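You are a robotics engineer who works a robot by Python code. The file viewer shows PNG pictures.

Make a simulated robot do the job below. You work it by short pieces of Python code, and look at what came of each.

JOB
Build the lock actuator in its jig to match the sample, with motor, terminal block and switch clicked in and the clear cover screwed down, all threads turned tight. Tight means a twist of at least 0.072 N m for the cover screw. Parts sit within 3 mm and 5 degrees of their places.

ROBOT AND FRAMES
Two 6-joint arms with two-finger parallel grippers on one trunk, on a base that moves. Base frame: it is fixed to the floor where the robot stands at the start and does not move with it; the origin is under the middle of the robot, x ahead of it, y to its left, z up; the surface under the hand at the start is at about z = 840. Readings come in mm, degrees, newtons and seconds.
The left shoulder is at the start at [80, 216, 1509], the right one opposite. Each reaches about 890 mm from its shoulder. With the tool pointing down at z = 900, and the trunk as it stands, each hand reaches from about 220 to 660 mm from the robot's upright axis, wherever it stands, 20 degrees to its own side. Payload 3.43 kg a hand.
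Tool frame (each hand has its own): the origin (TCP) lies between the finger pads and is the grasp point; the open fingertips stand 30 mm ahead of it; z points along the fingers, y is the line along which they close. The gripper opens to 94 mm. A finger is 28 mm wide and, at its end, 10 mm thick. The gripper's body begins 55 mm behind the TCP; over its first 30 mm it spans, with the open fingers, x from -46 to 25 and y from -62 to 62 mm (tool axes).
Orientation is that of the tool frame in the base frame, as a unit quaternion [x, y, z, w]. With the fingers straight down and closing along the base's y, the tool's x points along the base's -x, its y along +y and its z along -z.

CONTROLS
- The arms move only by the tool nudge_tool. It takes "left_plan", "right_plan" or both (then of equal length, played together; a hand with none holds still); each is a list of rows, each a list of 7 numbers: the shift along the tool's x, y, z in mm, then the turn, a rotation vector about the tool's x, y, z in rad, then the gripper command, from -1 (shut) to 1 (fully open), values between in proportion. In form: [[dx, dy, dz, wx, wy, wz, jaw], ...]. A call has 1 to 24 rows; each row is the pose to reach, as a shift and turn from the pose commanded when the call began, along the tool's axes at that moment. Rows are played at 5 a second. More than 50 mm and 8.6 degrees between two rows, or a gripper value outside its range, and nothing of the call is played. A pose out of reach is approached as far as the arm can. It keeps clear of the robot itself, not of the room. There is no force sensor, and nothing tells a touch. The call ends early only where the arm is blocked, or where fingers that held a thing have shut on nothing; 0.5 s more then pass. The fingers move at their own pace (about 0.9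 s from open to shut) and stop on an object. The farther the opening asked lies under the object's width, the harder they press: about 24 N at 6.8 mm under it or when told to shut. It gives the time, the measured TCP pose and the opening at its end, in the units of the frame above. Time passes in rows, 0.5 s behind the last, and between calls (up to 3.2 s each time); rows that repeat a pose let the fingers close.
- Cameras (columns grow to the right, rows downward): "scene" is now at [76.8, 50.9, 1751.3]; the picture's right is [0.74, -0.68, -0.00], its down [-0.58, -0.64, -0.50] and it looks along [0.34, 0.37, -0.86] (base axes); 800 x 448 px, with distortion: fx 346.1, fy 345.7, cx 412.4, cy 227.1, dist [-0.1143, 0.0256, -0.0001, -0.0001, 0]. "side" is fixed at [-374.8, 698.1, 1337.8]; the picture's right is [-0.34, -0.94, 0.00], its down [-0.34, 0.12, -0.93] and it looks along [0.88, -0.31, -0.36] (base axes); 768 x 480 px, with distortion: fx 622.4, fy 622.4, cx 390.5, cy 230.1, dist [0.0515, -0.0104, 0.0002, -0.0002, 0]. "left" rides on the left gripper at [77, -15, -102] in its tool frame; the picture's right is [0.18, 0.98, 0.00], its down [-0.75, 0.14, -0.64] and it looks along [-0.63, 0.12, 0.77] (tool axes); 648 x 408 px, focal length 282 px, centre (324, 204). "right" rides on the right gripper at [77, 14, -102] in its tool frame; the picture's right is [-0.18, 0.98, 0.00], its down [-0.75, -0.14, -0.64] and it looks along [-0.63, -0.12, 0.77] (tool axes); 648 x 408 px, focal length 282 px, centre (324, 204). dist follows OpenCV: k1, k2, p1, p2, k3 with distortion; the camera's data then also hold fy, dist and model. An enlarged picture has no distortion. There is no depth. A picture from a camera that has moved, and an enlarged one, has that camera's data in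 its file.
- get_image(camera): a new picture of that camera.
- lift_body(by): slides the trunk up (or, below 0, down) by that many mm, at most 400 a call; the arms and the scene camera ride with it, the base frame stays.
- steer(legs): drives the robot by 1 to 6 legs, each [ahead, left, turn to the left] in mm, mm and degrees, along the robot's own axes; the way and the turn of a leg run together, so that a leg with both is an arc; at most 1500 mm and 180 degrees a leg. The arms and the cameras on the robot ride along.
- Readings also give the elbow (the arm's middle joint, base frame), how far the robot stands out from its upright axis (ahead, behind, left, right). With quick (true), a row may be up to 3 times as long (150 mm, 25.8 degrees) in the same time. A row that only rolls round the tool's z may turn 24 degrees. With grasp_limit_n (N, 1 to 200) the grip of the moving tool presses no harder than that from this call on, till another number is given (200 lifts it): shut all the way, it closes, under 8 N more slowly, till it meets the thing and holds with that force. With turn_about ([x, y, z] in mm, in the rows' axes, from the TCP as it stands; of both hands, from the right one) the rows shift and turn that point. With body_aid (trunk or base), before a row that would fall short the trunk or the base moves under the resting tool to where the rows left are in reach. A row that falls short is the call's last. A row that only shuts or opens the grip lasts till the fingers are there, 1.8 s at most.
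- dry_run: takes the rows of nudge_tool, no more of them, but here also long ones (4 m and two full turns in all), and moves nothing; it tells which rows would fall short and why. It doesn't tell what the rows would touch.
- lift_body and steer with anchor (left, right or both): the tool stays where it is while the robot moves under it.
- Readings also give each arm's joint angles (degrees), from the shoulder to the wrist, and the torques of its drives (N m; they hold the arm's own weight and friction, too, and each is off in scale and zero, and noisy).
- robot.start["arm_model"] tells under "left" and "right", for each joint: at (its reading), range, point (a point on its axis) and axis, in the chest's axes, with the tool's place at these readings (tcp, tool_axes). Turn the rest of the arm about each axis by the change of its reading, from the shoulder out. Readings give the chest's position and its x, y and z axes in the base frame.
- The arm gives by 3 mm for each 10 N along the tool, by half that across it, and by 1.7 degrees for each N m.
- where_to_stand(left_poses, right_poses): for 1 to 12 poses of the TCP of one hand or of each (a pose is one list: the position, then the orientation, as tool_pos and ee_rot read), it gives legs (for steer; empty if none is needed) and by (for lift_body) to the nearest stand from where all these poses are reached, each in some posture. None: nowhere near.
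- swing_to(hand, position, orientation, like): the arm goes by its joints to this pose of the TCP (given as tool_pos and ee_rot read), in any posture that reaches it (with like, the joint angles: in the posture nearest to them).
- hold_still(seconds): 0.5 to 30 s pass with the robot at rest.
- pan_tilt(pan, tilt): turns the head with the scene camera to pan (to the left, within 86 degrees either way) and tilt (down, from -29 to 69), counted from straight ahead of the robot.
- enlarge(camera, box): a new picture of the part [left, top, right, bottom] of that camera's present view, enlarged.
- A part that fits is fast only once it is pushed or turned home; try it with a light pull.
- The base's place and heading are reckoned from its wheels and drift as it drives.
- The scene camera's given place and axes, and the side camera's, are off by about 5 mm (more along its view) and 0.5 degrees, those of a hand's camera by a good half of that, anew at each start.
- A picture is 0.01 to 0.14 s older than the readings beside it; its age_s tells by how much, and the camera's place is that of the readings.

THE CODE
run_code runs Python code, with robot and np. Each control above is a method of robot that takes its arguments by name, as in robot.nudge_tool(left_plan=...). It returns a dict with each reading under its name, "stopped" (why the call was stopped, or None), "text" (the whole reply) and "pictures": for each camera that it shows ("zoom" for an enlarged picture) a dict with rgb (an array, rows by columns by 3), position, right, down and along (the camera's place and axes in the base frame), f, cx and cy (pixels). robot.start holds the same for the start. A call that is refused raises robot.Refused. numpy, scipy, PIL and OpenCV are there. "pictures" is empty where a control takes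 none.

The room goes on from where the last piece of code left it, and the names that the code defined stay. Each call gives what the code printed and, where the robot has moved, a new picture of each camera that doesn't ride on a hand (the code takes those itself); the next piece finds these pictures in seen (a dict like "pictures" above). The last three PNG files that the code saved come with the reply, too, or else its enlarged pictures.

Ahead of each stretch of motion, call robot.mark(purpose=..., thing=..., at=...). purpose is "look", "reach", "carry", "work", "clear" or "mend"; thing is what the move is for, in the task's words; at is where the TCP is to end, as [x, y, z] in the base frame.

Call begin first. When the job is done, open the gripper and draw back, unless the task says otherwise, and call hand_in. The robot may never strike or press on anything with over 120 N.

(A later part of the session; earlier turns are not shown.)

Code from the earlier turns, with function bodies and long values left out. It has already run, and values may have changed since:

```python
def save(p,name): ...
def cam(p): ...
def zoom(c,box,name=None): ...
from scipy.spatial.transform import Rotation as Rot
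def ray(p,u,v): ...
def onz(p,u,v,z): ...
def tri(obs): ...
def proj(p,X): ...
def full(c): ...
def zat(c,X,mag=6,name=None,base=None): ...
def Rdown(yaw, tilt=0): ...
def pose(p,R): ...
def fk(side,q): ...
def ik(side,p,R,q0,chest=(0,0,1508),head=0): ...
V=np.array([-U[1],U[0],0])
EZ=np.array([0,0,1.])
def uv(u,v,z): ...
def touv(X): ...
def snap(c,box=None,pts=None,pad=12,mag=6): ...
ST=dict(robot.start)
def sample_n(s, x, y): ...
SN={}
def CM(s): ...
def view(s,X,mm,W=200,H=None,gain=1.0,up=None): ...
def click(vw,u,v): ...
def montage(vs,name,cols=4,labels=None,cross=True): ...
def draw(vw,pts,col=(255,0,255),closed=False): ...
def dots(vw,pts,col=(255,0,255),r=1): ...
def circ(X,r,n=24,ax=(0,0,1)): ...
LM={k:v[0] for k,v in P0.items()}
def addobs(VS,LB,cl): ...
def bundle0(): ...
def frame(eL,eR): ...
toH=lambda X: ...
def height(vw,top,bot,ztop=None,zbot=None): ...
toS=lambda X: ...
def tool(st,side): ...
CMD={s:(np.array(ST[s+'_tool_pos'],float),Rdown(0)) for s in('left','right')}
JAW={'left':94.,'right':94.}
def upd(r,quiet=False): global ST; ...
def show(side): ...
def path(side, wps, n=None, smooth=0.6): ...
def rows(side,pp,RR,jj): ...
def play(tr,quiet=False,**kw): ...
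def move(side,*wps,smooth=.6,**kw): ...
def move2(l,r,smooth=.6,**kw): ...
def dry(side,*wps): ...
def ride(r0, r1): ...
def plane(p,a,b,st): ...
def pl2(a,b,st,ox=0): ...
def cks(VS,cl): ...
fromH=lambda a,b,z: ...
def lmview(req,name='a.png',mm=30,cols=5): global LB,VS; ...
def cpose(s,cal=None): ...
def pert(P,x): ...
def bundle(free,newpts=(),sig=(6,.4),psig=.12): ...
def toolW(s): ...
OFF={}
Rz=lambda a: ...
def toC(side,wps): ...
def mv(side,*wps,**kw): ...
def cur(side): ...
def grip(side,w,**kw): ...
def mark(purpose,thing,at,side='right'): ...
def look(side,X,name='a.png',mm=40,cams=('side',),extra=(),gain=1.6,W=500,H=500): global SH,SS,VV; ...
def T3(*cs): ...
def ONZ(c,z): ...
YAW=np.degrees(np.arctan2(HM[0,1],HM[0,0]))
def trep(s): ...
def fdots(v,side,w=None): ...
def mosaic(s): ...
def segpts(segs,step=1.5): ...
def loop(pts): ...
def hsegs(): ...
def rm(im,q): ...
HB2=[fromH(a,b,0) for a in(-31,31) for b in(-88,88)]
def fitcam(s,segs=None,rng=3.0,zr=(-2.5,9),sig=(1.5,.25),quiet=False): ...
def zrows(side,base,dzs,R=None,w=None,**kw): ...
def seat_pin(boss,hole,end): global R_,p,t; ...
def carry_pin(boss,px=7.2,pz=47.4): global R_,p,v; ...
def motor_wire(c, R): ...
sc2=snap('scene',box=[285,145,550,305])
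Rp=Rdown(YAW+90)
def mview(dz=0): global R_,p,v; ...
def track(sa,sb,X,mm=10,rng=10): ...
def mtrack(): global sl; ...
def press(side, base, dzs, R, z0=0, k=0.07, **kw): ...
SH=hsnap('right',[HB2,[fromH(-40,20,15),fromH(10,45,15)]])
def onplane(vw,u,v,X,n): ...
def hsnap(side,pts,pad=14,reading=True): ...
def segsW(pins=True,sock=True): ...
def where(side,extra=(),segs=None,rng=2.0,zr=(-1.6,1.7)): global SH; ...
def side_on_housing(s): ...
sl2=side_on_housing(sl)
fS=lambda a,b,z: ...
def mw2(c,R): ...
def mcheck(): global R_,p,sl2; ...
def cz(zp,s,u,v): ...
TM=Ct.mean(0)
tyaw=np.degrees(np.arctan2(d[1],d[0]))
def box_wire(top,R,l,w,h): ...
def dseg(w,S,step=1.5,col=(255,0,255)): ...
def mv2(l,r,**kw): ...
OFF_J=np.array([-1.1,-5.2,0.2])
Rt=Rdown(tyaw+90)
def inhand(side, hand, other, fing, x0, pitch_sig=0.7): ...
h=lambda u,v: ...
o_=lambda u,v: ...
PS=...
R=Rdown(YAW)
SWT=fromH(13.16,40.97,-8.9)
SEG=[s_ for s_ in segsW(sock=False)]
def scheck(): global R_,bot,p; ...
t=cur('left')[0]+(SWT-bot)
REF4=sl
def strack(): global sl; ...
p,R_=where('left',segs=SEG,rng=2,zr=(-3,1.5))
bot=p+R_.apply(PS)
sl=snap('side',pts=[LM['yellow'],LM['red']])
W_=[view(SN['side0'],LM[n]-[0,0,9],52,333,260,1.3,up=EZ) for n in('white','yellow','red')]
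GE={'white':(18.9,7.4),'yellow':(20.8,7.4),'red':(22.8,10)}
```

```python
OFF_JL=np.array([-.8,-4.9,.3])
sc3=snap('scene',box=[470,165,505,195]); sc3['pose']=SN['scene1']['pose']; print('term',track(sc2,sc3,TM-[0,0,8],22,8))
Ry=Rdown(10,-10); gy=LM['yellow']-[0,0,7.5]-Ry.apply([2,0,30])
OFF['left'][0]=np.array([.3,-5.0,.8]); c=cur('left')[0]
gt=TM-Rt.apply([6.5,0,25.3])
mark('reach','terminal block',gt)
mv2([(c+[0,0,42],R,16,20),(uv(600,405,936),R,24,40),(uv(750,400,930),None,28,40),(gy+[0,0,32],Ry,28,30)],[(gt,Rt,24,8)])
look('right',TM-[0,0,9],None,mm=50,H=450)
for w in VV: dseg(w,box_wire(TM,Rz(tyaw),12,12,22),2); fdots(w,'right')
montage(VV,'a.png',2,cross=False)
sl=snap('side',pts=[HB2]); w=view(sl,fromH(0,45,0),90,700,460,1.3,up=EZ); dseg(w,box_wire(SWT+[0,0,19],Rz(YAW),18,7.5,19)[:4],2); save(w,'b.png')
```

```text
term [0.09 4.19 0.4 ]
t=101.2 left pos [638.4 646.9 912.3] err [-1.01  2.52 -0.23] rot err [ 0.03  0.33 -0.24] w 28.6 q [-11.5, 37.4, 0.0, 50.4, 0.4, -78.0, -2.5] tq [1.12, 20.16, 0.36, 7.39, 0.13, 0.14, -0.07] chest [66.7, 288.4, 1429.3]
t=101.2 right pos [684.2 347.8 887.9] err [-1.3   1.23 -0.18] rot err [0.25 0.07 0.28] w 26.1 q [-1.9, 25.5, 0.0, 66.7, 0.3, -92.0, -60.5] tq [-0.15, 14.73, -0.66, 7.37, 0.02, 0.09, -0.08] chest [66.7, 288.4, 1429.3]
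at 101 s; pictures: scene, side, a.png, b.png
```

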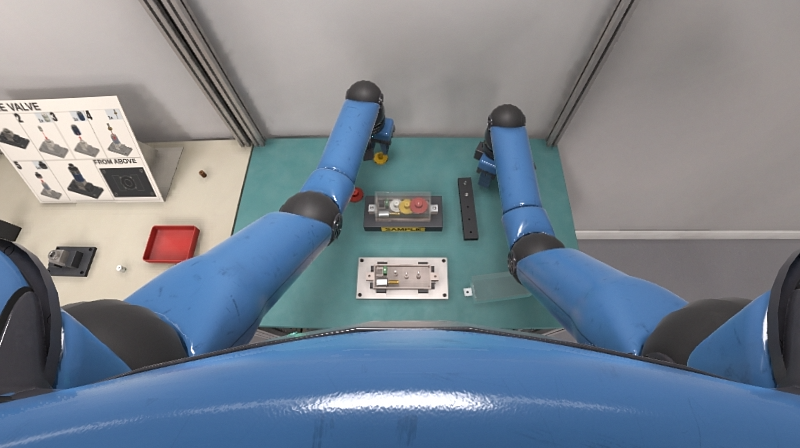

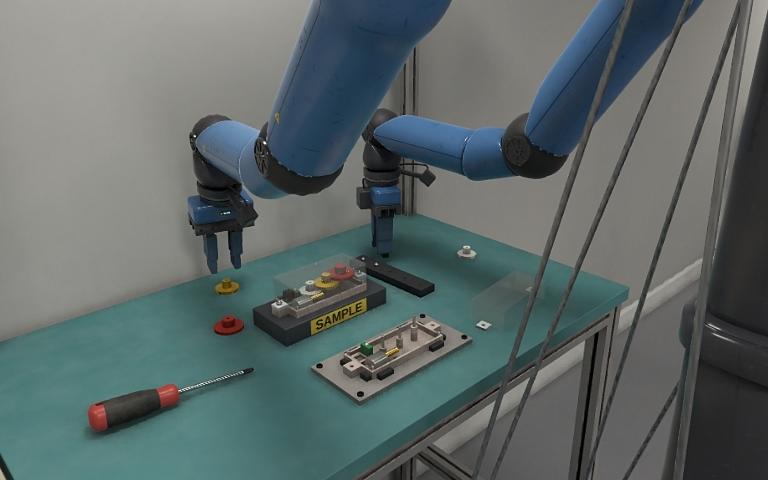

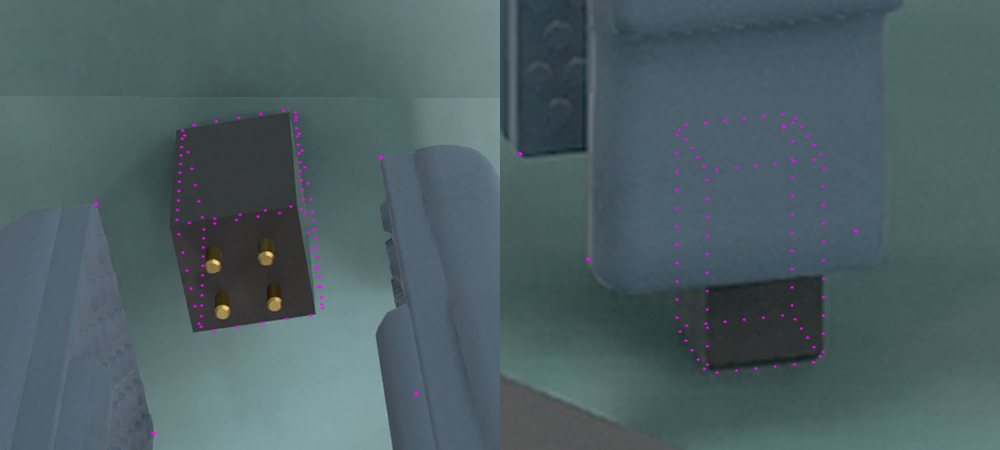

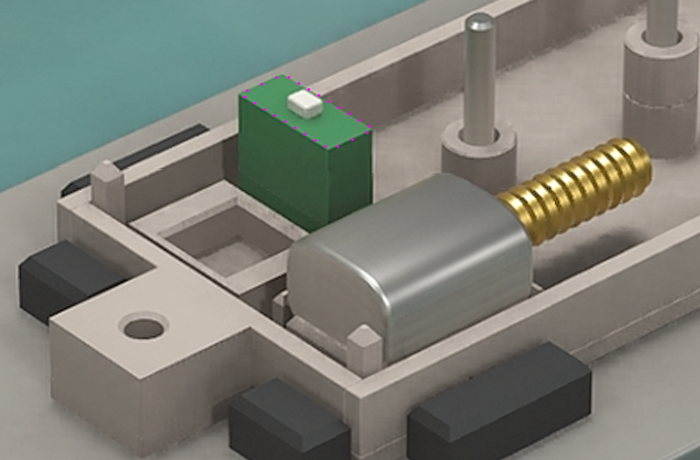

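```python
grip('right',0)
PT=np.array([6.4,0,47.3]); TT=fromH(12.2,54.45,-8.9); t=TT-Rp.apply(PT)
OFF['right'][0]=OFF_J.copy(); c=cur('right')[0]
mark('carry','terminal block',t)
mv('right',(c+[0,0,12],Rt,0,12),(c+[0,0,45],Rt,0,25),(uv(565,140,948),Rp,0,40),([t[0],t[1],945],Rp,0,40),(t+[0,0,9],Rp,0,12))
SEG2=segsW(sock=False)+box_wire(SWT+[0,0,19],Rz(YAW),18,7.5,19)[:4]*2
def tcheck():
    global p,R_,bot,VV,sl2
    p,R_=where('right',segs=SEG2); bot=p+R_.apply(PT); print('terminal bottom',toH(bot))
    sl2=side_on_housing(snap('side',pts=[[TT+[0,0,35],fromH(-30,70,-5),LM['earL'],fromH(30,70,0)]]))
    VV=[view(SH,TT+[0,0,16],40,500,600,1.7),view(sl2,TT+[0,0,14],44,500,600,1.7,up=EZ)]
    for w in VV:
        dseg(w,box_wire(p+R_.apply(PT-[0,0,22]),R_*Rot.from_quat([0,1,0,0]),12,12,22),3); dseg(w,box_wire(SWT+[0,0,19],Rz(YAW),18,7.5,19)[:4]+box_wire(TT+[0,0,5.85],Rz(YAW),14.3,14.3,1)[:4],2,(0,255,0))
    montage(VV,'a.png',2,cross=False)
tcheck()
```

```text
t=101.9 right pos [684.4 347.9 887.7] err [-1.1   1.33 -0.38] rot err [0.25 0.07 0.28] w 11.0 q [-1.9, 25.5, 0.0, 66.6, 0.3, -92.0, -60.5] tq [-0.51, 14.86, -1.0, 7.12, 0.01, 0.16, -0.1] chest [66.8, 288.5, 1429.3]
t=105.4 right pos [344.6 491.7 940. ] err [ 10.23 -10.96  32.03] rot err [ 0.35 -0.09 -0.09] w 11.0 q [-48.5, 5.8, 0.0, 104.1, 0.0, -109.6, -41.2] tq [0.25, 9.42, -0.91, 7.29, 0.01, 0.11, -0.15] chest [67.0, 288.1, 1429.3]
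fit 177 of 758 inl 135 med px 0.47 x [ 1.69  2.43  1.66 -0.12 -0.12  0.13]
toolW [335.01 499.63 942.65] off [ 0.64 -3.02 34.68] rot [-0.12 -0.12 -0.22] | vs reading [-9.59  7.93  2.65]
terminal bottom [14.73 55.63 34.6 ]
housing shift [-0.31  0.07  0.96] [-0.29 -0.02  0.77]
at 105 s; pictures: scene, side, a.png
```

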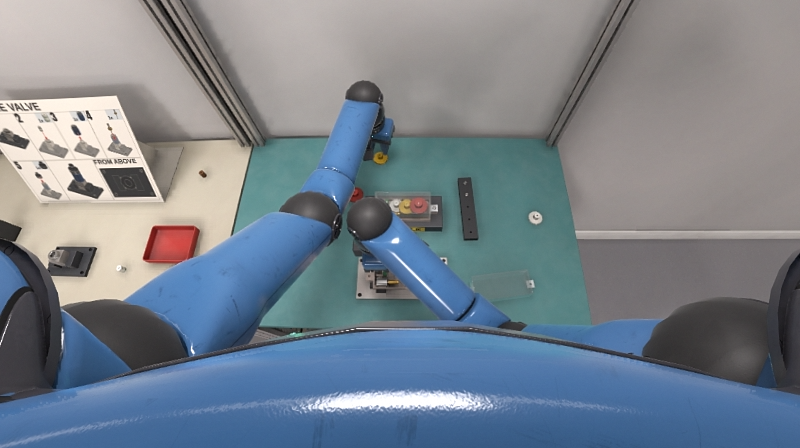

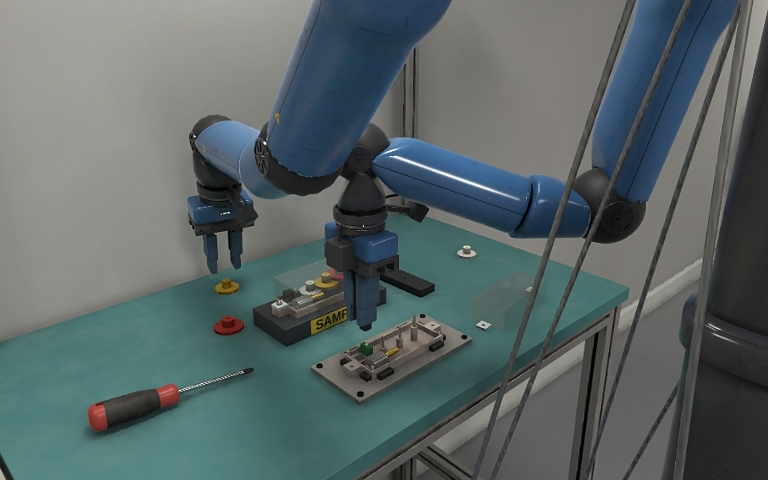

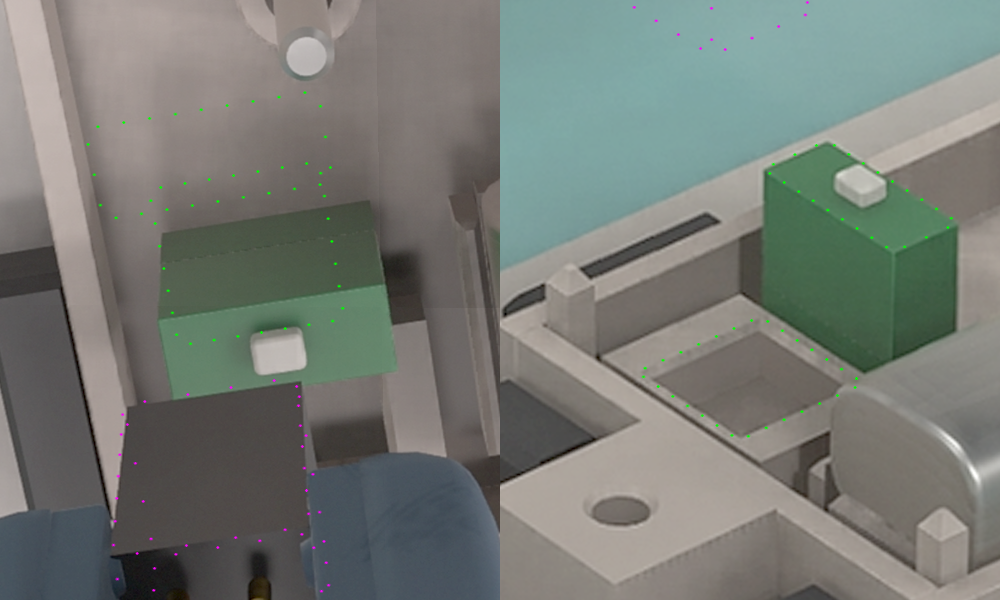

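```python
print(ST['text']); print([k for k in ST])
print(touv(np.array(ST['left_elbow'])),touv(np.array(ST['right_tool_pos'])))
```

```text
t: 105.4
left_tool_pos: [638.4, 646.7, 912.2]
left_ee_rot: [-0.086, 0.993, 0.008, 0.084]
left_width: 28.6
left_joint angles: [-11.5, 37.3, 0.0, 50.5, 0.4, -78.0, -2.5]
left_joint torques: [0.88, 20.01, 0.75, 7.49, 0.0, 0.15, -0.05]
left_elbow: [293.6, 571.3, 1163.9]
right_tool_pos: [344.6, 491.7, 940.0]
right_ee_rot: [0.837, -0.547, -0.001, -0.003]
right_width: 11.0
right_joint angles: [-48.5, 5.8, 0.0, 104.1, 0.0, -109.6, -41.2]
right_joint torques: [0.25, 9.42, -0.91, 7.29, 0.01, 0.11, -0.15]
right_elbow: [250.6, 192.0, 1073.7]
right hand out of reach, approached as far as the arm can: row 15 (row 15: the arm would meet the other arm; short by 17.0 mm and 0.0 degrees)
right joints allow a turn about the tool's z of: [210.0, -130.0]
trunk travel left (down, up): [-760.0, 80.0]
robot x, y, heading: [69.5, 289.9, 23.9]
stands out: [706.0, 403.0, 377.0, 373.0]
chest position: [67.0, 288.1, 1429.3]
chest axes: [[0.9132, 0.4075, -0.0002], [-0.4075, 0.9132, 0.0004], [0.0004, -0.0002, 1.0]]
head pan, tilt: [0.0, 65.9]
['stopped', 'text', 't', 'left_tool_pos', 'left_ee_rot', 'left_width', 'left_joint angles', 'left_joint torques', 'left_elbow', 'right_tool_pos', 'right_ee_rot', 'right_width', 'right_joint angles', 'right_joint torques', 'right_elbow', 'trunk travel left (down, up)', 'robot x, y, heading', 'stands out', 'chest position', 'chest axes', 'head pan, tilt', 'pictures', 'arm_model', "left joints allow a turn about the tool's z of", "right joints allow a turn about the tool's z of", 'right hand out of reach, approached as far as the arm can']
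[ 498.47  405.11 1163.9 ] [513.18 311.72 940.  ]
at 105 s; pictures: none, as the robot has not moved
```

```python
print(robot.dry_run(right_plan=[[0,0,0,0,0,0,-1]])['text'])
for d in(3,6,12,20):
    q=CMD['right'][1].inv().apply(np.array([-.68,.73,0])*d); print(d,robot.dry_run(right_plan=[[*map(float,q),0,0,0,-1]])['text'][:200])
def play(tr,quiet=False,check=True,**kw):
    n=len(next(iter(tr.values()))[0]); k=int(np.ceil(n/24)); cuts=np.linspace(0,n,k+1).round().astype(int)
    if check and n>1:
        ii=np.unique(np.linspace(0,n-1,min(n,24)).round().astype(int))
        tx=robot.dry_run(**{s+'_plan':rows(s,t[0][ii],t[1][ii],t[2][ii]) for s,t in tr.items()})['text']
        if tx.strip()!='every row is in reach': raise RuntimeError('dry run: '+tx)
    for a,b in zip(cuts[:-1],cuts[1:]):
        r=robot.nudge_tool(**{s+'_plan':rows(s,t[0][a:b],t[1][a:b],t[2][a:b]) for s,t in tr.items()},**kw)
        for s,t in tr.items(): CMD[s]=(t[0][b-1].copy(),t[1][int(b-1)]); JAW[s]=float(t[2][b-1])
        upd(r)
        odd=[l for l in r['text'].split('\n') if not l.startswith(('t:','left_','right_','trunk travel','robot x','stands out','chest ','head pan','left joints allow','right joints allow'))]
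        if r['stopped'] or odd:
            print('NOTE',odd)
            if r['stopped'] or any('out of reach' in l or 'short' in l for l in odd):
                for s in tr: show(s)
                raise RuntimeError('call ended early')
    if not quiet:
        for s in tr: show(s)
    return r
look('left',LM['yellow'],None,mm=60,H=400)
for w in VV: dots(w,circ(LM['yellow'],7.4,16)); fdots(w,'left')
montage(VV,'a.png',2,cross=False)
```

```text
every row is in reach
3 every row is in reach
6 right hand would fall short: row 1 (row 1: the arm would meet the other arm; short by 6.0 mm and 0.0 degrees; the last pose is in reach with the trunk moved by 50.0 mm; with body_aid the robot looks f
12 right hand would fall short: row 1 (row 1: the arm would meet the other arm; short by 12.0 mm and 0.0 degrees; no clear posture reaches the last pose from here; it does with the base 71.0 mm ahead and
20 right hand would fall short: row 1 (row 1: the arm would meet the other arm; short by 20.0 mm and 0.0 degrees; no clear posture reaches the last pose from here; it does with the base 71.0 mm ahead and
at 105 s; pictures: scene, side, a.png
```

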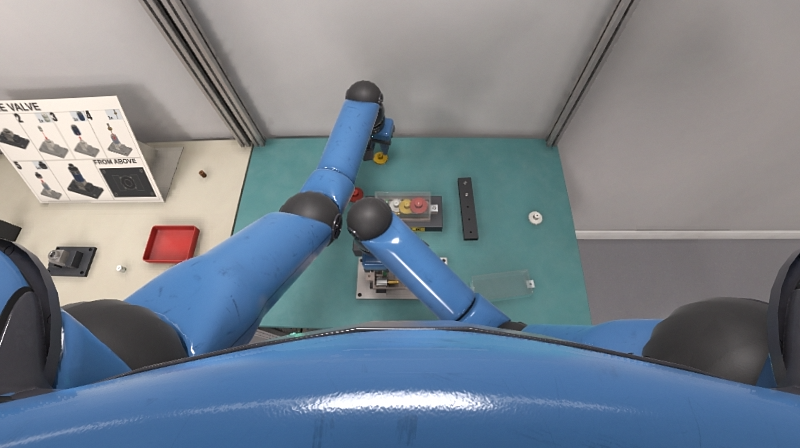

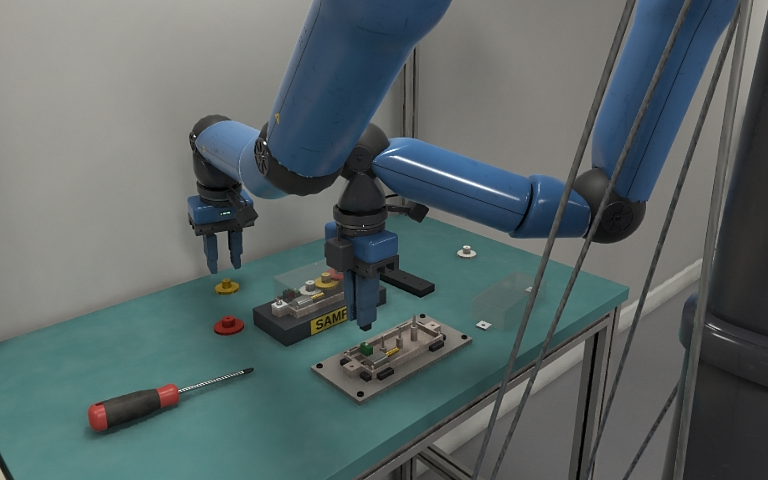

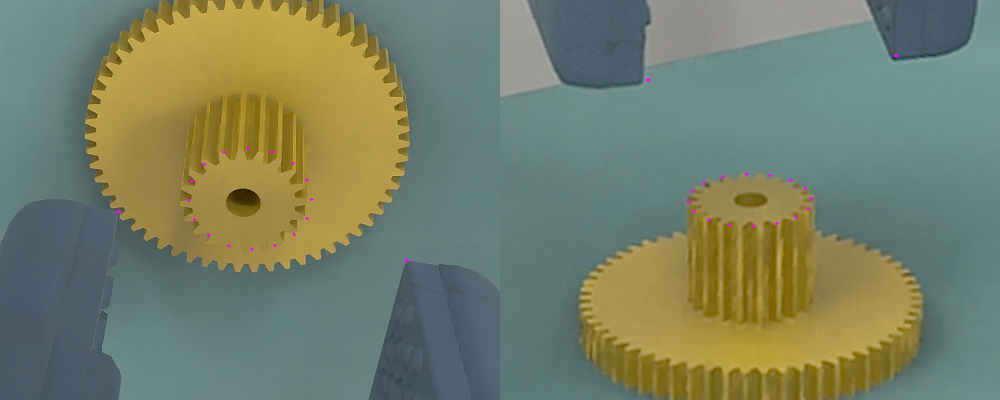

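```python
CMD['right']=(np.array(ST['right_tool_pos'])-[-1.2,1.0,-.8],CMD['right'][1])
OFF['left'][0]=OFF['left'][0]+Ry.apply([.3,.8,0])+[0,0,-.3]
mark('reach','yellow gear',gy,'left')
mv('left',(gy,Ry,28,12)); grip('left',0)
look('left',LM['yellow']-[0,0,6],None,mm=56,H=560)
for w in VV: dots(w,circ(LM['yellow'],2.1,8)); dots(w,circ(LM['yellow']-[0,0,13],20.8,24)); fdots(w,'left')
montage(VV,'a.png',2,cross=False); VY=VV
```

```text
Traceback (most recent call last):
  File "code76", line 4, in <module>
    mv('left',(gy,Ry,28,12)); grip('left',0)
    ~~^^^^^^^^^^^^^^^^^^^^^^
  File "code27", line 11, in mv
    def mv(side,*wps,**kw): return move(side,*toC(side,wps),**kw)
                                   ~~~~^^^^^^^^^^^^^^^^^^^^^^^^^^
  File "code19", line 40, in move
    def move(side,*wps,smooth=.6,**kw): return play({side:path(side,wps,smooth=smooth)},**kw)
                                               ~~~~^^^^^^^^^^^^^^^^^^^^^^^^^^^^^^^^^^^^^^^^^^
  File "code75", line 9, in play
    if tx.strip()!='every row is in reach': raise RuntimeError('dry run: '+tx)
                                            ^^^^^^^^^^^^^^^^^^^^^^^^^^^^^^^^^^
RuntimeError: dry run: left hand would fall short: row 2, 3, 4 (row 2: the arm would meet the other arm; short by 4.0 mm and 0.0 degrees; no clear posture reaches the last pose from here; it does with the base 100.0 mm ahead and 0.0 to the left; it does with the tool turned by [3.0, -15.0, 0.0] degrees about the base axes; with body_aid the robot looks for a place from which the rows are in reach)
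at 105 s; pictures: scene, side
```

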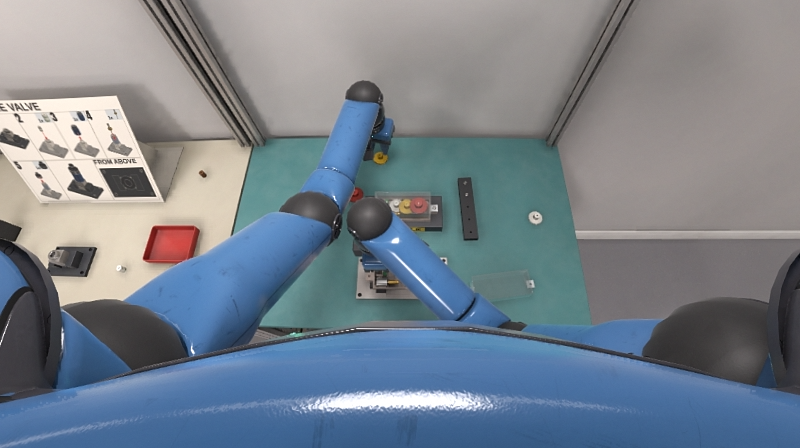

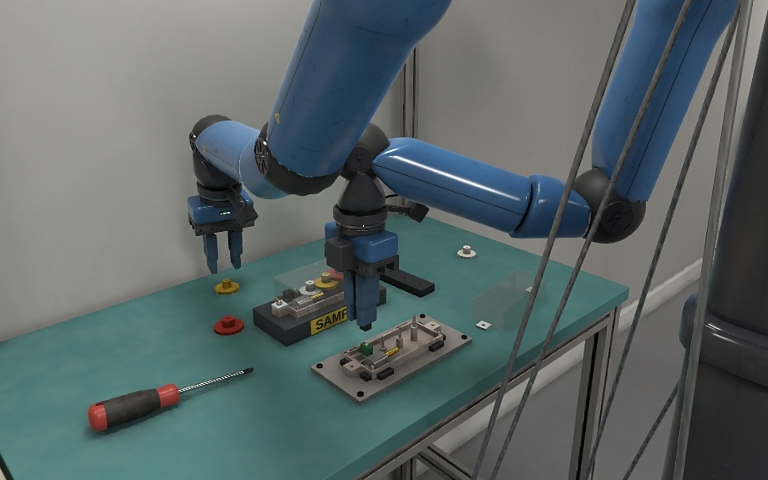

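```python
c=cur('right')[0]
mark('reach','yellow gear',gy,'left')
mv2([(gy,Ry,28,10)],[(c-20*V,None,0,10)]); grip('left',0)
look('left',LM['yellow']-[0,0,6],None,mm=56,H=560)
for w in VV: dots(w,circ(LM['yellow'],2.1,8)); dots(w,circ(LM['yellow']-[0,0,13],20.8,24)); fdots(w,'left')
montage(VV,'a.png',2,cross=False); VY=VV
```

```text
t=106.8 left pos [638.7 645.3 880.7] err [-1.14  1.66 -0.18] rot err [-0.09  0.32 -0.25] w 28.6 q [-11.7, 39.6, 0.0, 40.7, 0.4, -70.4, -2.4] tq [1.34, 19.91, 0.81, 7.42, -0.02, 0.05, -0.09] chest [66.7, 288.4, 1429.4]
t=106.8 right pos [352.4 472.3 939.8] err [-1.44 -0.09 -1.  ] rot err [ 0.35 -0.09 -0.09] w 11.0 q [-46.4, 3.5, 0.0, 107.0, 0.0, -110.2, -43.3] tq [0.21, 8.94, -0.77, 6.93, 0.06, 0.06, -0.13] chest [66.7, 288.4, 1429.4]
t=107.6 left pos [638.4 645.3 880.4] err [-1.44  1.66 -0.48] rot err [ 0.03  0.22 -0.13] w 12.1 q [-11.7, 39.4, 0.0, 40.9, 0.4, -70.5, -2.4] tq [0.65, 19.94, 0.68, 7.04, -0.03, 0.0, -0.01] chest [66.8, 288.6, 1429.3]
at 108 s; pictures: scene, side, a.png
```

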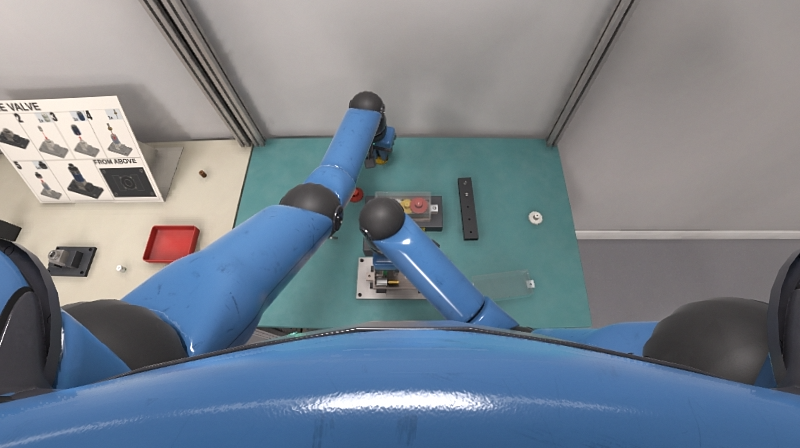

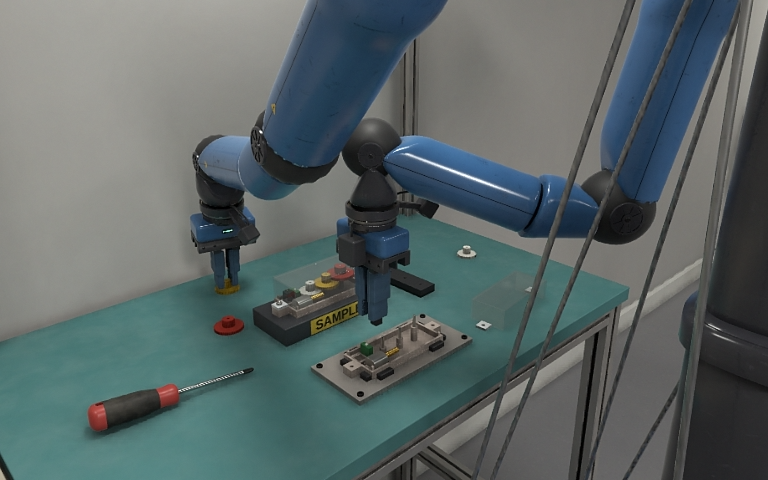

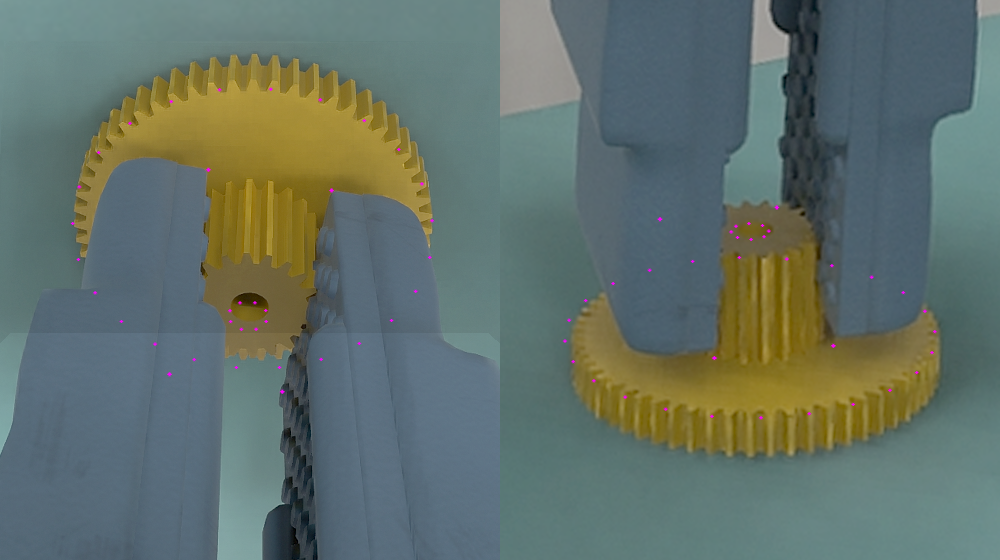

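```python
PY,_=inhand('left',[((0,0,0),h(249.5,307.5))],[((0,0,0),o_(754,230))],[((13.7,6.8,30),o_(717,350)),((13.7,-6.8,30),o_(836,337))],Ry.inv().apply(LM['yellow']-gy))
c=cur('left')[0]; cr=cur('right')[0]
mark('carry','terminal block',t)
mv2([(c+[0,0,12],Ry,0,12),(c+[0,0,45]+30*V,Ry,0,25),(uv(800,490,935),Rdown(-25,-10),0,35),(uv(800,500,935),Rdown(-45,-10),0,10)],[(cr+[0,0,2],None,0,.5),([t[0],t[1],938],Rp,0,15),(t+[0,0,10],Rp,0,10)])
tcheck()
```

```text
tool shift [ 0.36 -0.29  0.86] part [ 1.59 -0.01 22.97] pitch -0.0 res [ 0.1  0.1  0.2  0.1 -0.1 -0.3 -0.1  0.2]
t=110.2 left pos [530.8 785.6 934.6] err [-0.89  1.95  0.05] rot err [-0.21  0.04  0.1 ] w 12.1 q [9.0, 31.3, 0.0, 65.2, 9.9, -94.2, -76.8] tq [0.98, 18.72, 0.58, 6.84, 0.13, -0.16, -0.05] chest [66.6, 288.6, 1429.4]
t=110.2 right pos [331.7 503.5 908.1] err [-2.67  0.84 -0.87] rot err [ 0.35 -0.09 -0.09] w 11.0 q [-50.6, 6.2, 0.0, 97.8, -0.1, -103.7, -39.1] tq [-0.31, 8.9, -1.04, 7.39, -0.12, -0.03, -0.1] chest [66.6, 288.6, 1429.4]
fit 259 of 758 inl 168 med px 0.58 x [-1.46 -0.16  0.53  0.27 -0.32  0.04]
toolW [332.33 497.77 909.95] off [-2.05 -4.89  0.98] rot [ 0.27 -0.31 -0.31] | vs reading [ 0.63 -5.73  1.85]
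terminal bottom [11.79 55.21  1.86]
housing shift [-0.31  0.07  0.94] [-0.24 -0.08  0.74]
at 110 s; pictures: scene, side, a.png
```

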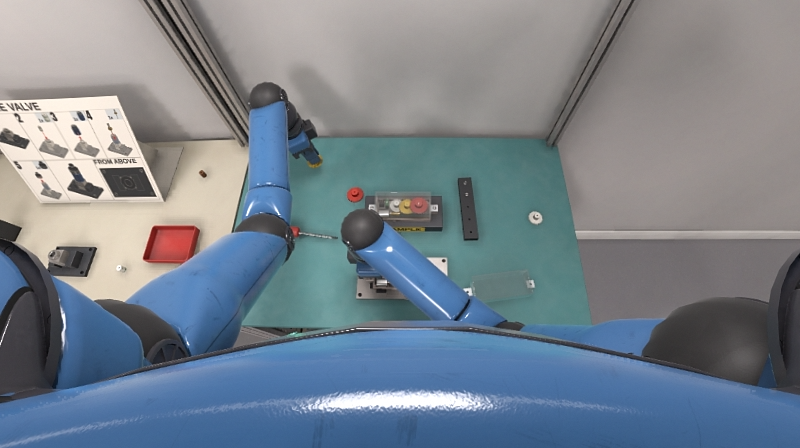

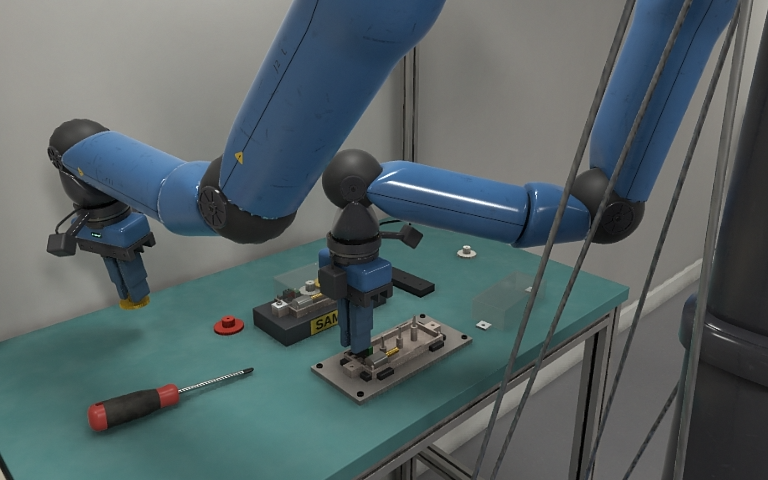

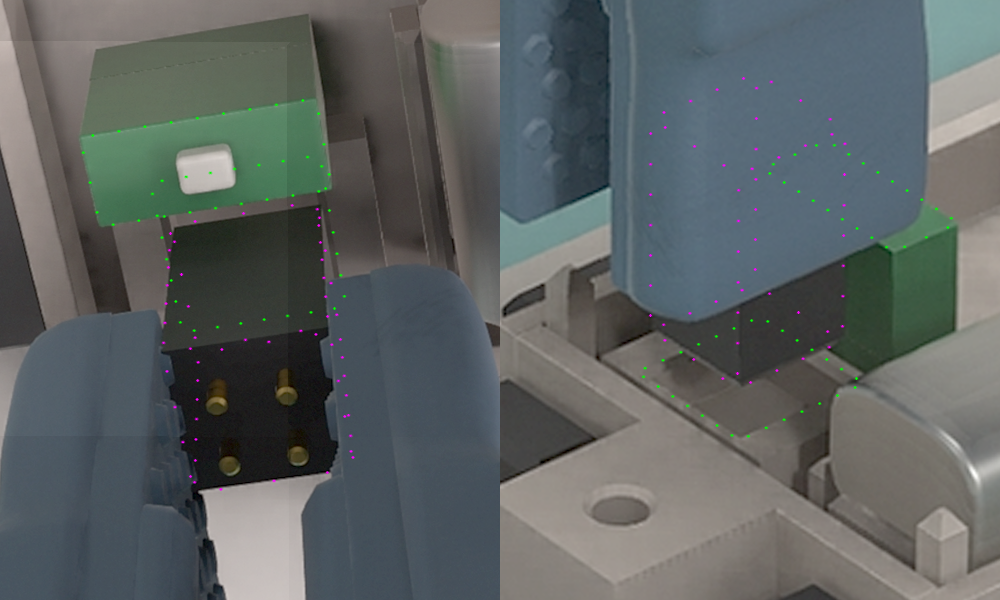

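```python
OFF['right'][0]=p-CMD['right'][0]; t=cur('right')[0]+(TT-bot)
mark('work','terminal block',t)
zrows('right',t,[8.5,7,5.5,4,2.5,1,-.5,-1.5],R=Rp); tcheck(); REF5=dict(sl2); del REF5['pose']
```

```text
t=111.9 right pos [332.2 503.1 898.6] err [-2.86  0.98  1.89] rot err [ 0.45 -0.15 -0.09] w 11.0 q [-50.4, 5.9, 0.0, 96.3, -0.1, -101.8, -39.2] tq [-0.2, 7.67, -1.01, 5.99, -0.33, 0.02, -0.09] chest [66.3, 288.5, 1429.4]
fit 261 of 758 inl 178 med px 0.44 x [-0.69 -0.66 -0.65  0.38 -0.44 -0.06]
toolW [333.17 497.26 899.5 ] off [-1.89 -4.86  2.79] rot [ 0.38 -0.43 -0.41] | vs reading [ 0.97 -5.84  0.9 ]
terminal bottom [12.47 54.46 -8.59]
housing shift [0.08 0.19 0.94] [0.05 0.08 0.8 ]
at 112 s; pictures: scene, side, a.png
```

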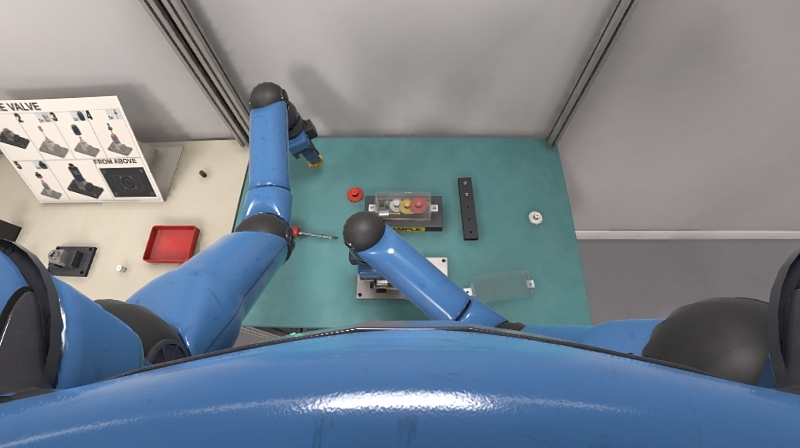

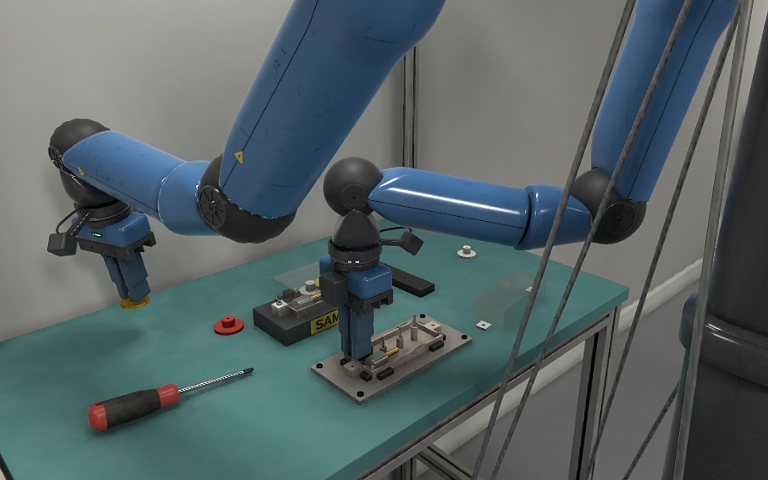

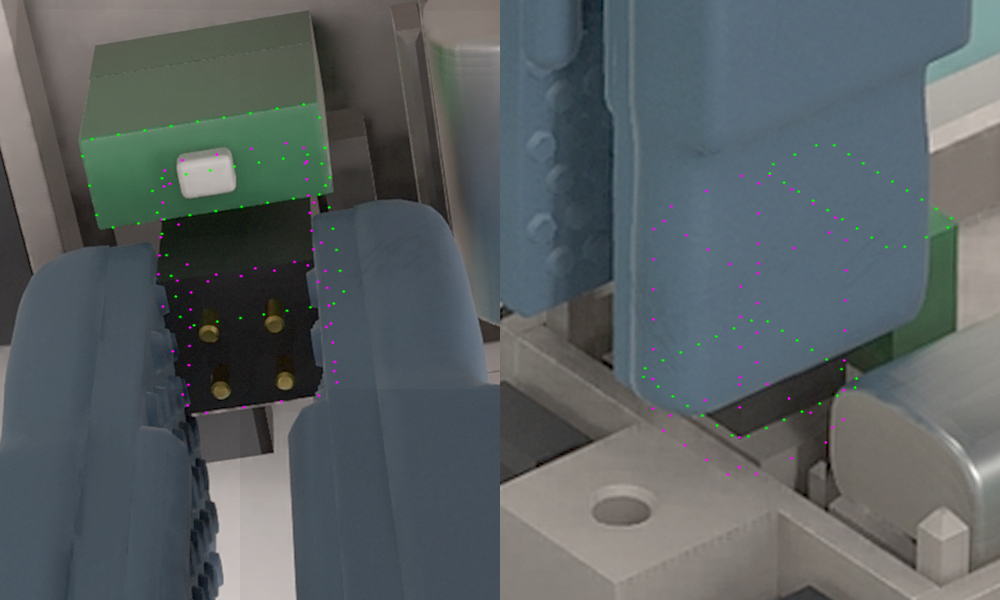

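```python
def ttrack():
    global sl
    sl=snap('side',pts=[[TT+[0,0,35],LM['earL']],LM['earR']]); print('   finger',track(REF5,sl,fromH(0,74,11),9,5),'housing',track(REF5,sl,LM['earL'],12,5),'earR',track(SN['side0'],sl,LM['earR'],12,5))
press('right',t,[-4,-6,-7],Rp); ttrack()
p,R_=where('right',segs=SEG2); print('terminal bottom',toH(p+R_.apply(PT)))
zrows('right',t,[-3,1,2.8],R=Rp); ttrack()
p,R_=where('right',segs=SEG2,zr=(-3.5,1.5)); print('terminal bottom',toH(p+R_.apply(PT)))
montage([view(s_,fromH(5,58,3),60,500,400,1.5,up=EZ) for s_ in(REF5,sl)],'a.png',2,cross=False)
```

```text
t=112.5 right pos [331.9 503.1 898.5] err [-3.03  1.45  7.29] rot err [ 0.32 -0.35  0.07] w 11.0 q [-50.6, 5.9, 0.0, 96.2, -0.3, -101.7, -39.1] tq [0.36, 3.29, -0.39, 2.08, 0.37, 0.24, -0.13] chest [66.4, 288.2, 1428.5]
   finger [ 0.23 -0.29  0.82] housing [ 0.05 -0.09  0.96] earR [-0.07  0.26  0.97]
fit 257 of 758 inl 168 med px 0.42 x [-1.03  0.02 -0.58  0.29 -0.55 -0.05]
toolW [332.89 497.31 899.31] off [-2.03 -4.34  8.1 ] rot [ 0.29 -0.55 -0.4 ] | vs reading [ 0.99 -5.79  0.81]
terminal bottom [12.3  54.5  -8.77]
t=113.5 right pos [332.1 502.4 899.4] err [-2.96  0.28 -1.61] rot err [ 0.38 -0.25  0.07] w 11.0 q [-50.5, 5.8, 0.0, 96.9, -0.1, -102.3, -39.1] tq [-0.05, 9.16, -0.49, 7.18, 0.12, -0.13, -0.11] chest [66.8, 288.7, 1427.8]
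   finger [0.45 2.08 0.88] housing [0.39 2.29 0.91] earR [0.2  2.16 0.95]
fit 262 of 758 inl 169 med px 0.44 x [-1.17 -0.37 -2.75  0.25 -0.54 -0.08]
toolW [332.9  497.34 899.38] off [-2.16 -4.78 -1.63] rot [ 0.25 -0.54 -0.43] | vs reading [ 0.8  -5.06 -0.02]
terminal bottom [12.3  54.5  -8.69]
at 114 s; pictures: scene, side, a.png
```

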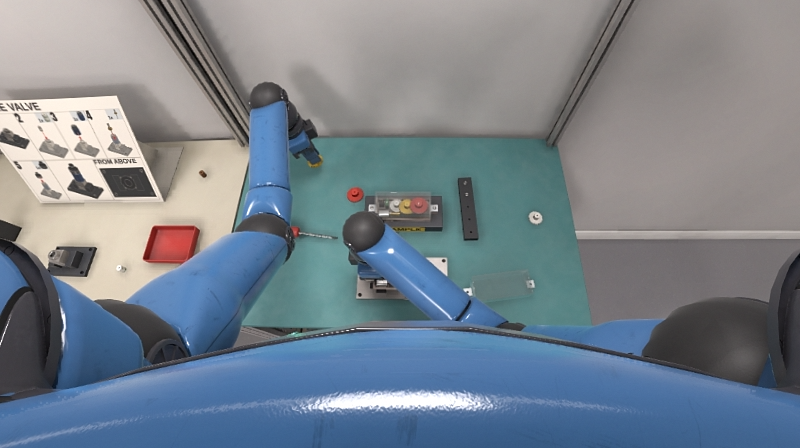

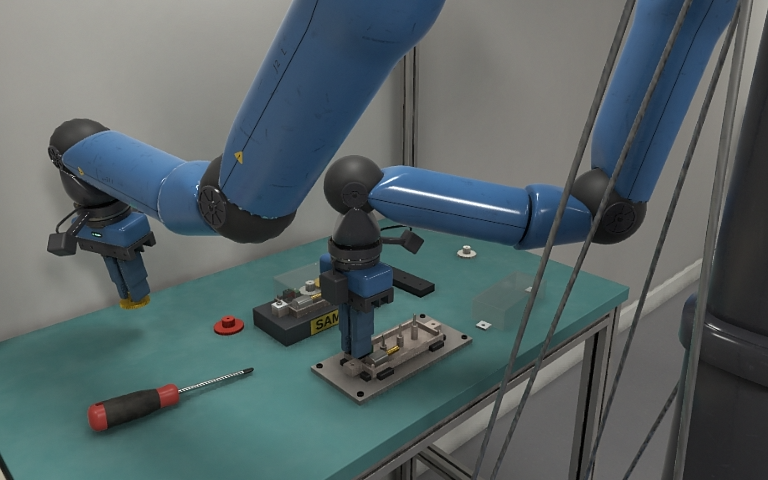

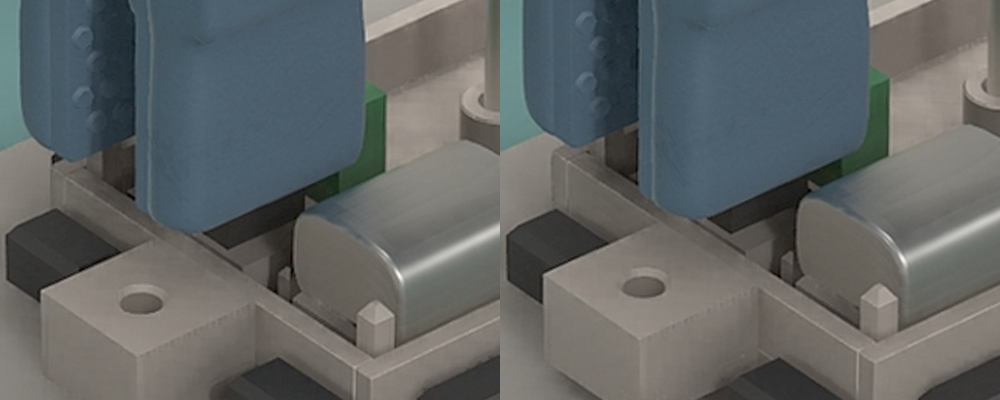

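```python
zrows('right',t,[.5,-1],R=Rp,quiet=True); mark('clear','terminal block',t+[0,0,45]); grip('right',15.5)
sl=snap('side',pts=[LM['white']]); d=track(SN['side0'],sl,LM['white'],24,5); print('white',d); assert abs(d[0])<.5 and d[2]>.8
Rw=Rdown(YAW); gw=LM['white']-Rw.apply([3,0,22.5]); OFF['right'][0]=np.array([-2.3,-5.6,.6]); c=cur('right')[0]
mark('reach','white gear',gw)
mv('right',(c+[0,0,10],Rp,15.5,10),(c+[0,0,42],Rdown(YAW+85),22,25),(gw+[0,0,50],Rw,28,40),(gw,Rw,28,15))
look('right',LM['white'],None,mm=60,H=400)
for w in VV: dots(w,circ(LM['white'],7.4,16)); fdots(w,'right')
montage(VV,'a.png',2,cross=False)
sl=snap('side',pts=[HB2]); w=view(sl,fromH(0,45,0),90,700,460,1.3,up=EZ); dseg(w,box_wire(TT+[0,0,22],Rz(YAW),12,12,22)[:4],2); save(w,'b.png')
```

```text
t=115.1 right pos [333.  503.6 898.9] err [-2.06  1.48  1.69] rot err [ 0.03  0.25 -0.09] w 15.7 q [-50.3, 6.2, 0.0, 95.9, 0.2, -102.2, -39.3] tq [0.03, 8.73, -0.72, 5.81, 0.32, 0.0, -0.14] chest [66.8, 288.8, 1427.9]
white [-0.02 -0.03  0.89]
t=119.2 right pos [640.1 188.5 879.8] err [-0.93  0.4  -0.95] rot err [0.09 0.14 0.01] w 27.9 q [15.2, 9.7, 0.0, 88.3, 0.2, -98.1, -14.9] tq [-0.07, 10.09, -1.03, 7.46, -0.05, 0.15, -0.09] chest [66.8, 288.8, 1427.9]
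at 119 s; pictures: scene, side, a.png, b.png
```

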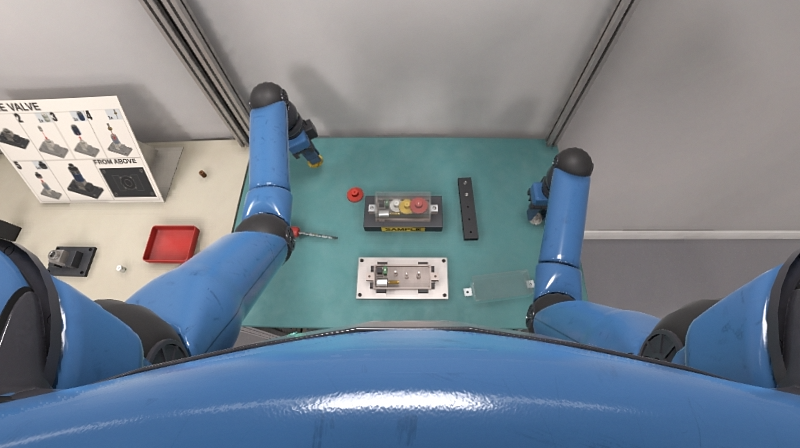

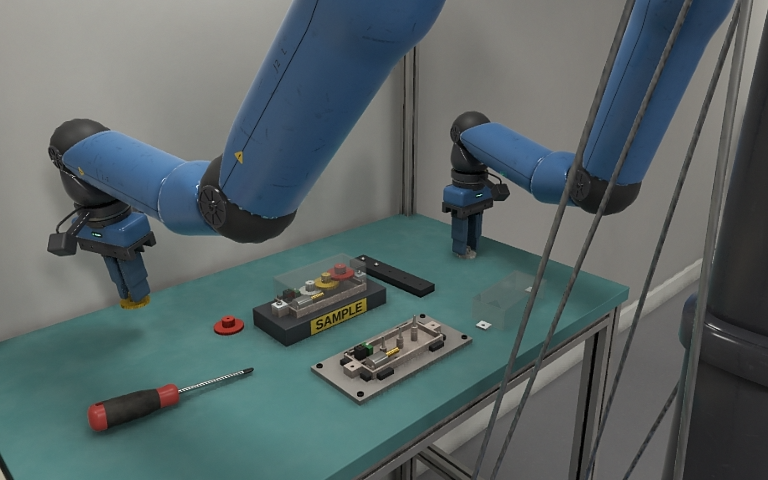

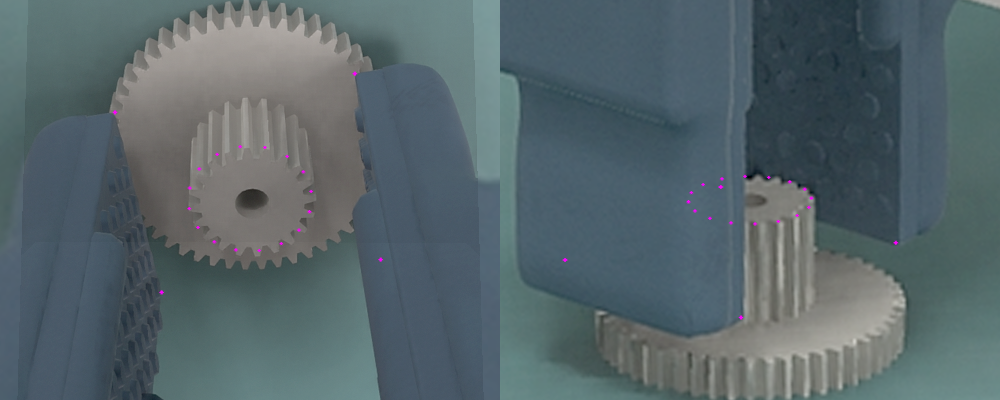

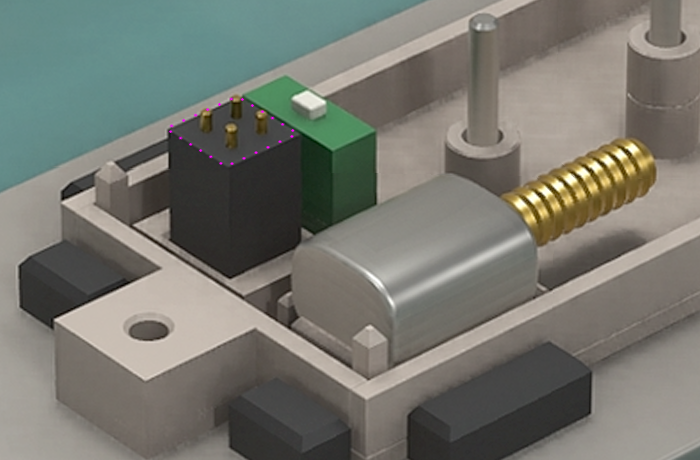

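```python
grip('right',0)
PW=np.array([2.9,0,22.7]); t=LM['p1']-Rw.apply(PW)
OFF['right'][0]=np.array([-1.7,-4.7,.8]); c=cur('right')[0]
mark('carry','white gear',t)
mv('right',(c+[0,0,12],Rw,0,12),(c+[0,0,55],Rw,0,25),(uv(545,170,950),Rw,0,40),([t[0],t[1],950],Rw,0,30),(t+[0,0,21],Rw,0,10))
SEG3=[(fromH(*a),fromH(*b)) for a,b in hsegs()]+box_wire(SWT+[0,0,19],Rz(YAW),18,7.5,19)[:4]+box_wire(TT+[0,0,22.1],Rz(YAW),12,12,22)[:4]
def gcheck(side,P,rw,pin,h=18,Rn=None,extra=[]):
    global p,R_,VV,top,sl2
    p,R_=where(side,segs=SEG3+extra,extra=[[LM[pin]+[-25,-25,25],LM[pin]+[25,25,0]]]); top=p+R_.apply(P); axis=(R_*Rn.inv()).apply(EZ); print('gear top - pin top',top-LM[pin],'bottom',top-h*axis-LM[pin])
    sl2=side_on_housing(snap('side',pts=[[LM[pin]+[0,0,35],LM[pin]-[0,0,25]],LM['earL']]))
    VV=[view(SH,top-[0,0,6],56,500,500,1.4),view(sl2,top-[0,0,14],56,500,500,1.5,up=EZ)]
    for w in VV:
        dots(w,circ(top,2.1,8),r=.8); dots(w,circ(top-h*axis,rw,36),r=.8); dots(w,circ(LM[pin],2,8),(0,255,0),r=.8)
    montage(VV,'a.png',2,cross=False); return top-h*axis
b_=gcheck('right',PW,18.9,'p1',Rn=Rw)
```

```text
t=120.2 right pos [640.3 188.6 879.7] err [-0.73  0.5  -1.05] rot err [0.09 0.14 0.01] w 12.1 q [15.2, 9.7, 0.0, 88.2, 0.2, -98.0, -14.9] tq [-0.14, 10.47, -0.8, 7.01, -0.01, 0.02, -0.15] chest [66.7, 288.8, 1427.9]
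t=124.3 right pos [349.2 462.4 920.5] err [-1.32  2.31 -0.23] rot err [ 0.   0.  -0.1] w 12.1 q [-46.3, 1.1, 0.0, 106.1, 0.0, -107.1, 46.6] tq [0.53, 7.98, -0.59, 6.83, 0.01, 0.18, -0.11] chest [66.6, 288.9, 1427.9]
fit 391 of 612 inl 284 med px 0.52 x [-0.18  1.24  0.44 -0.3   0.   -0.19]
toolW [348.7  455.83 921.85] off [-1.82 -4.26  1.13] rot [-0.3   0.   -0.54] | vs reading [-0.5  -6.57  1.35]
gear top - pin top [-0.12  0.33 21.33] bottom [-0.12  0.23  3.33]
housing shift [ 0.32 -0.12  0.97] [ 0.28 -0.03  0.83]
at 124 s; pictures: scene, side, a.png
```

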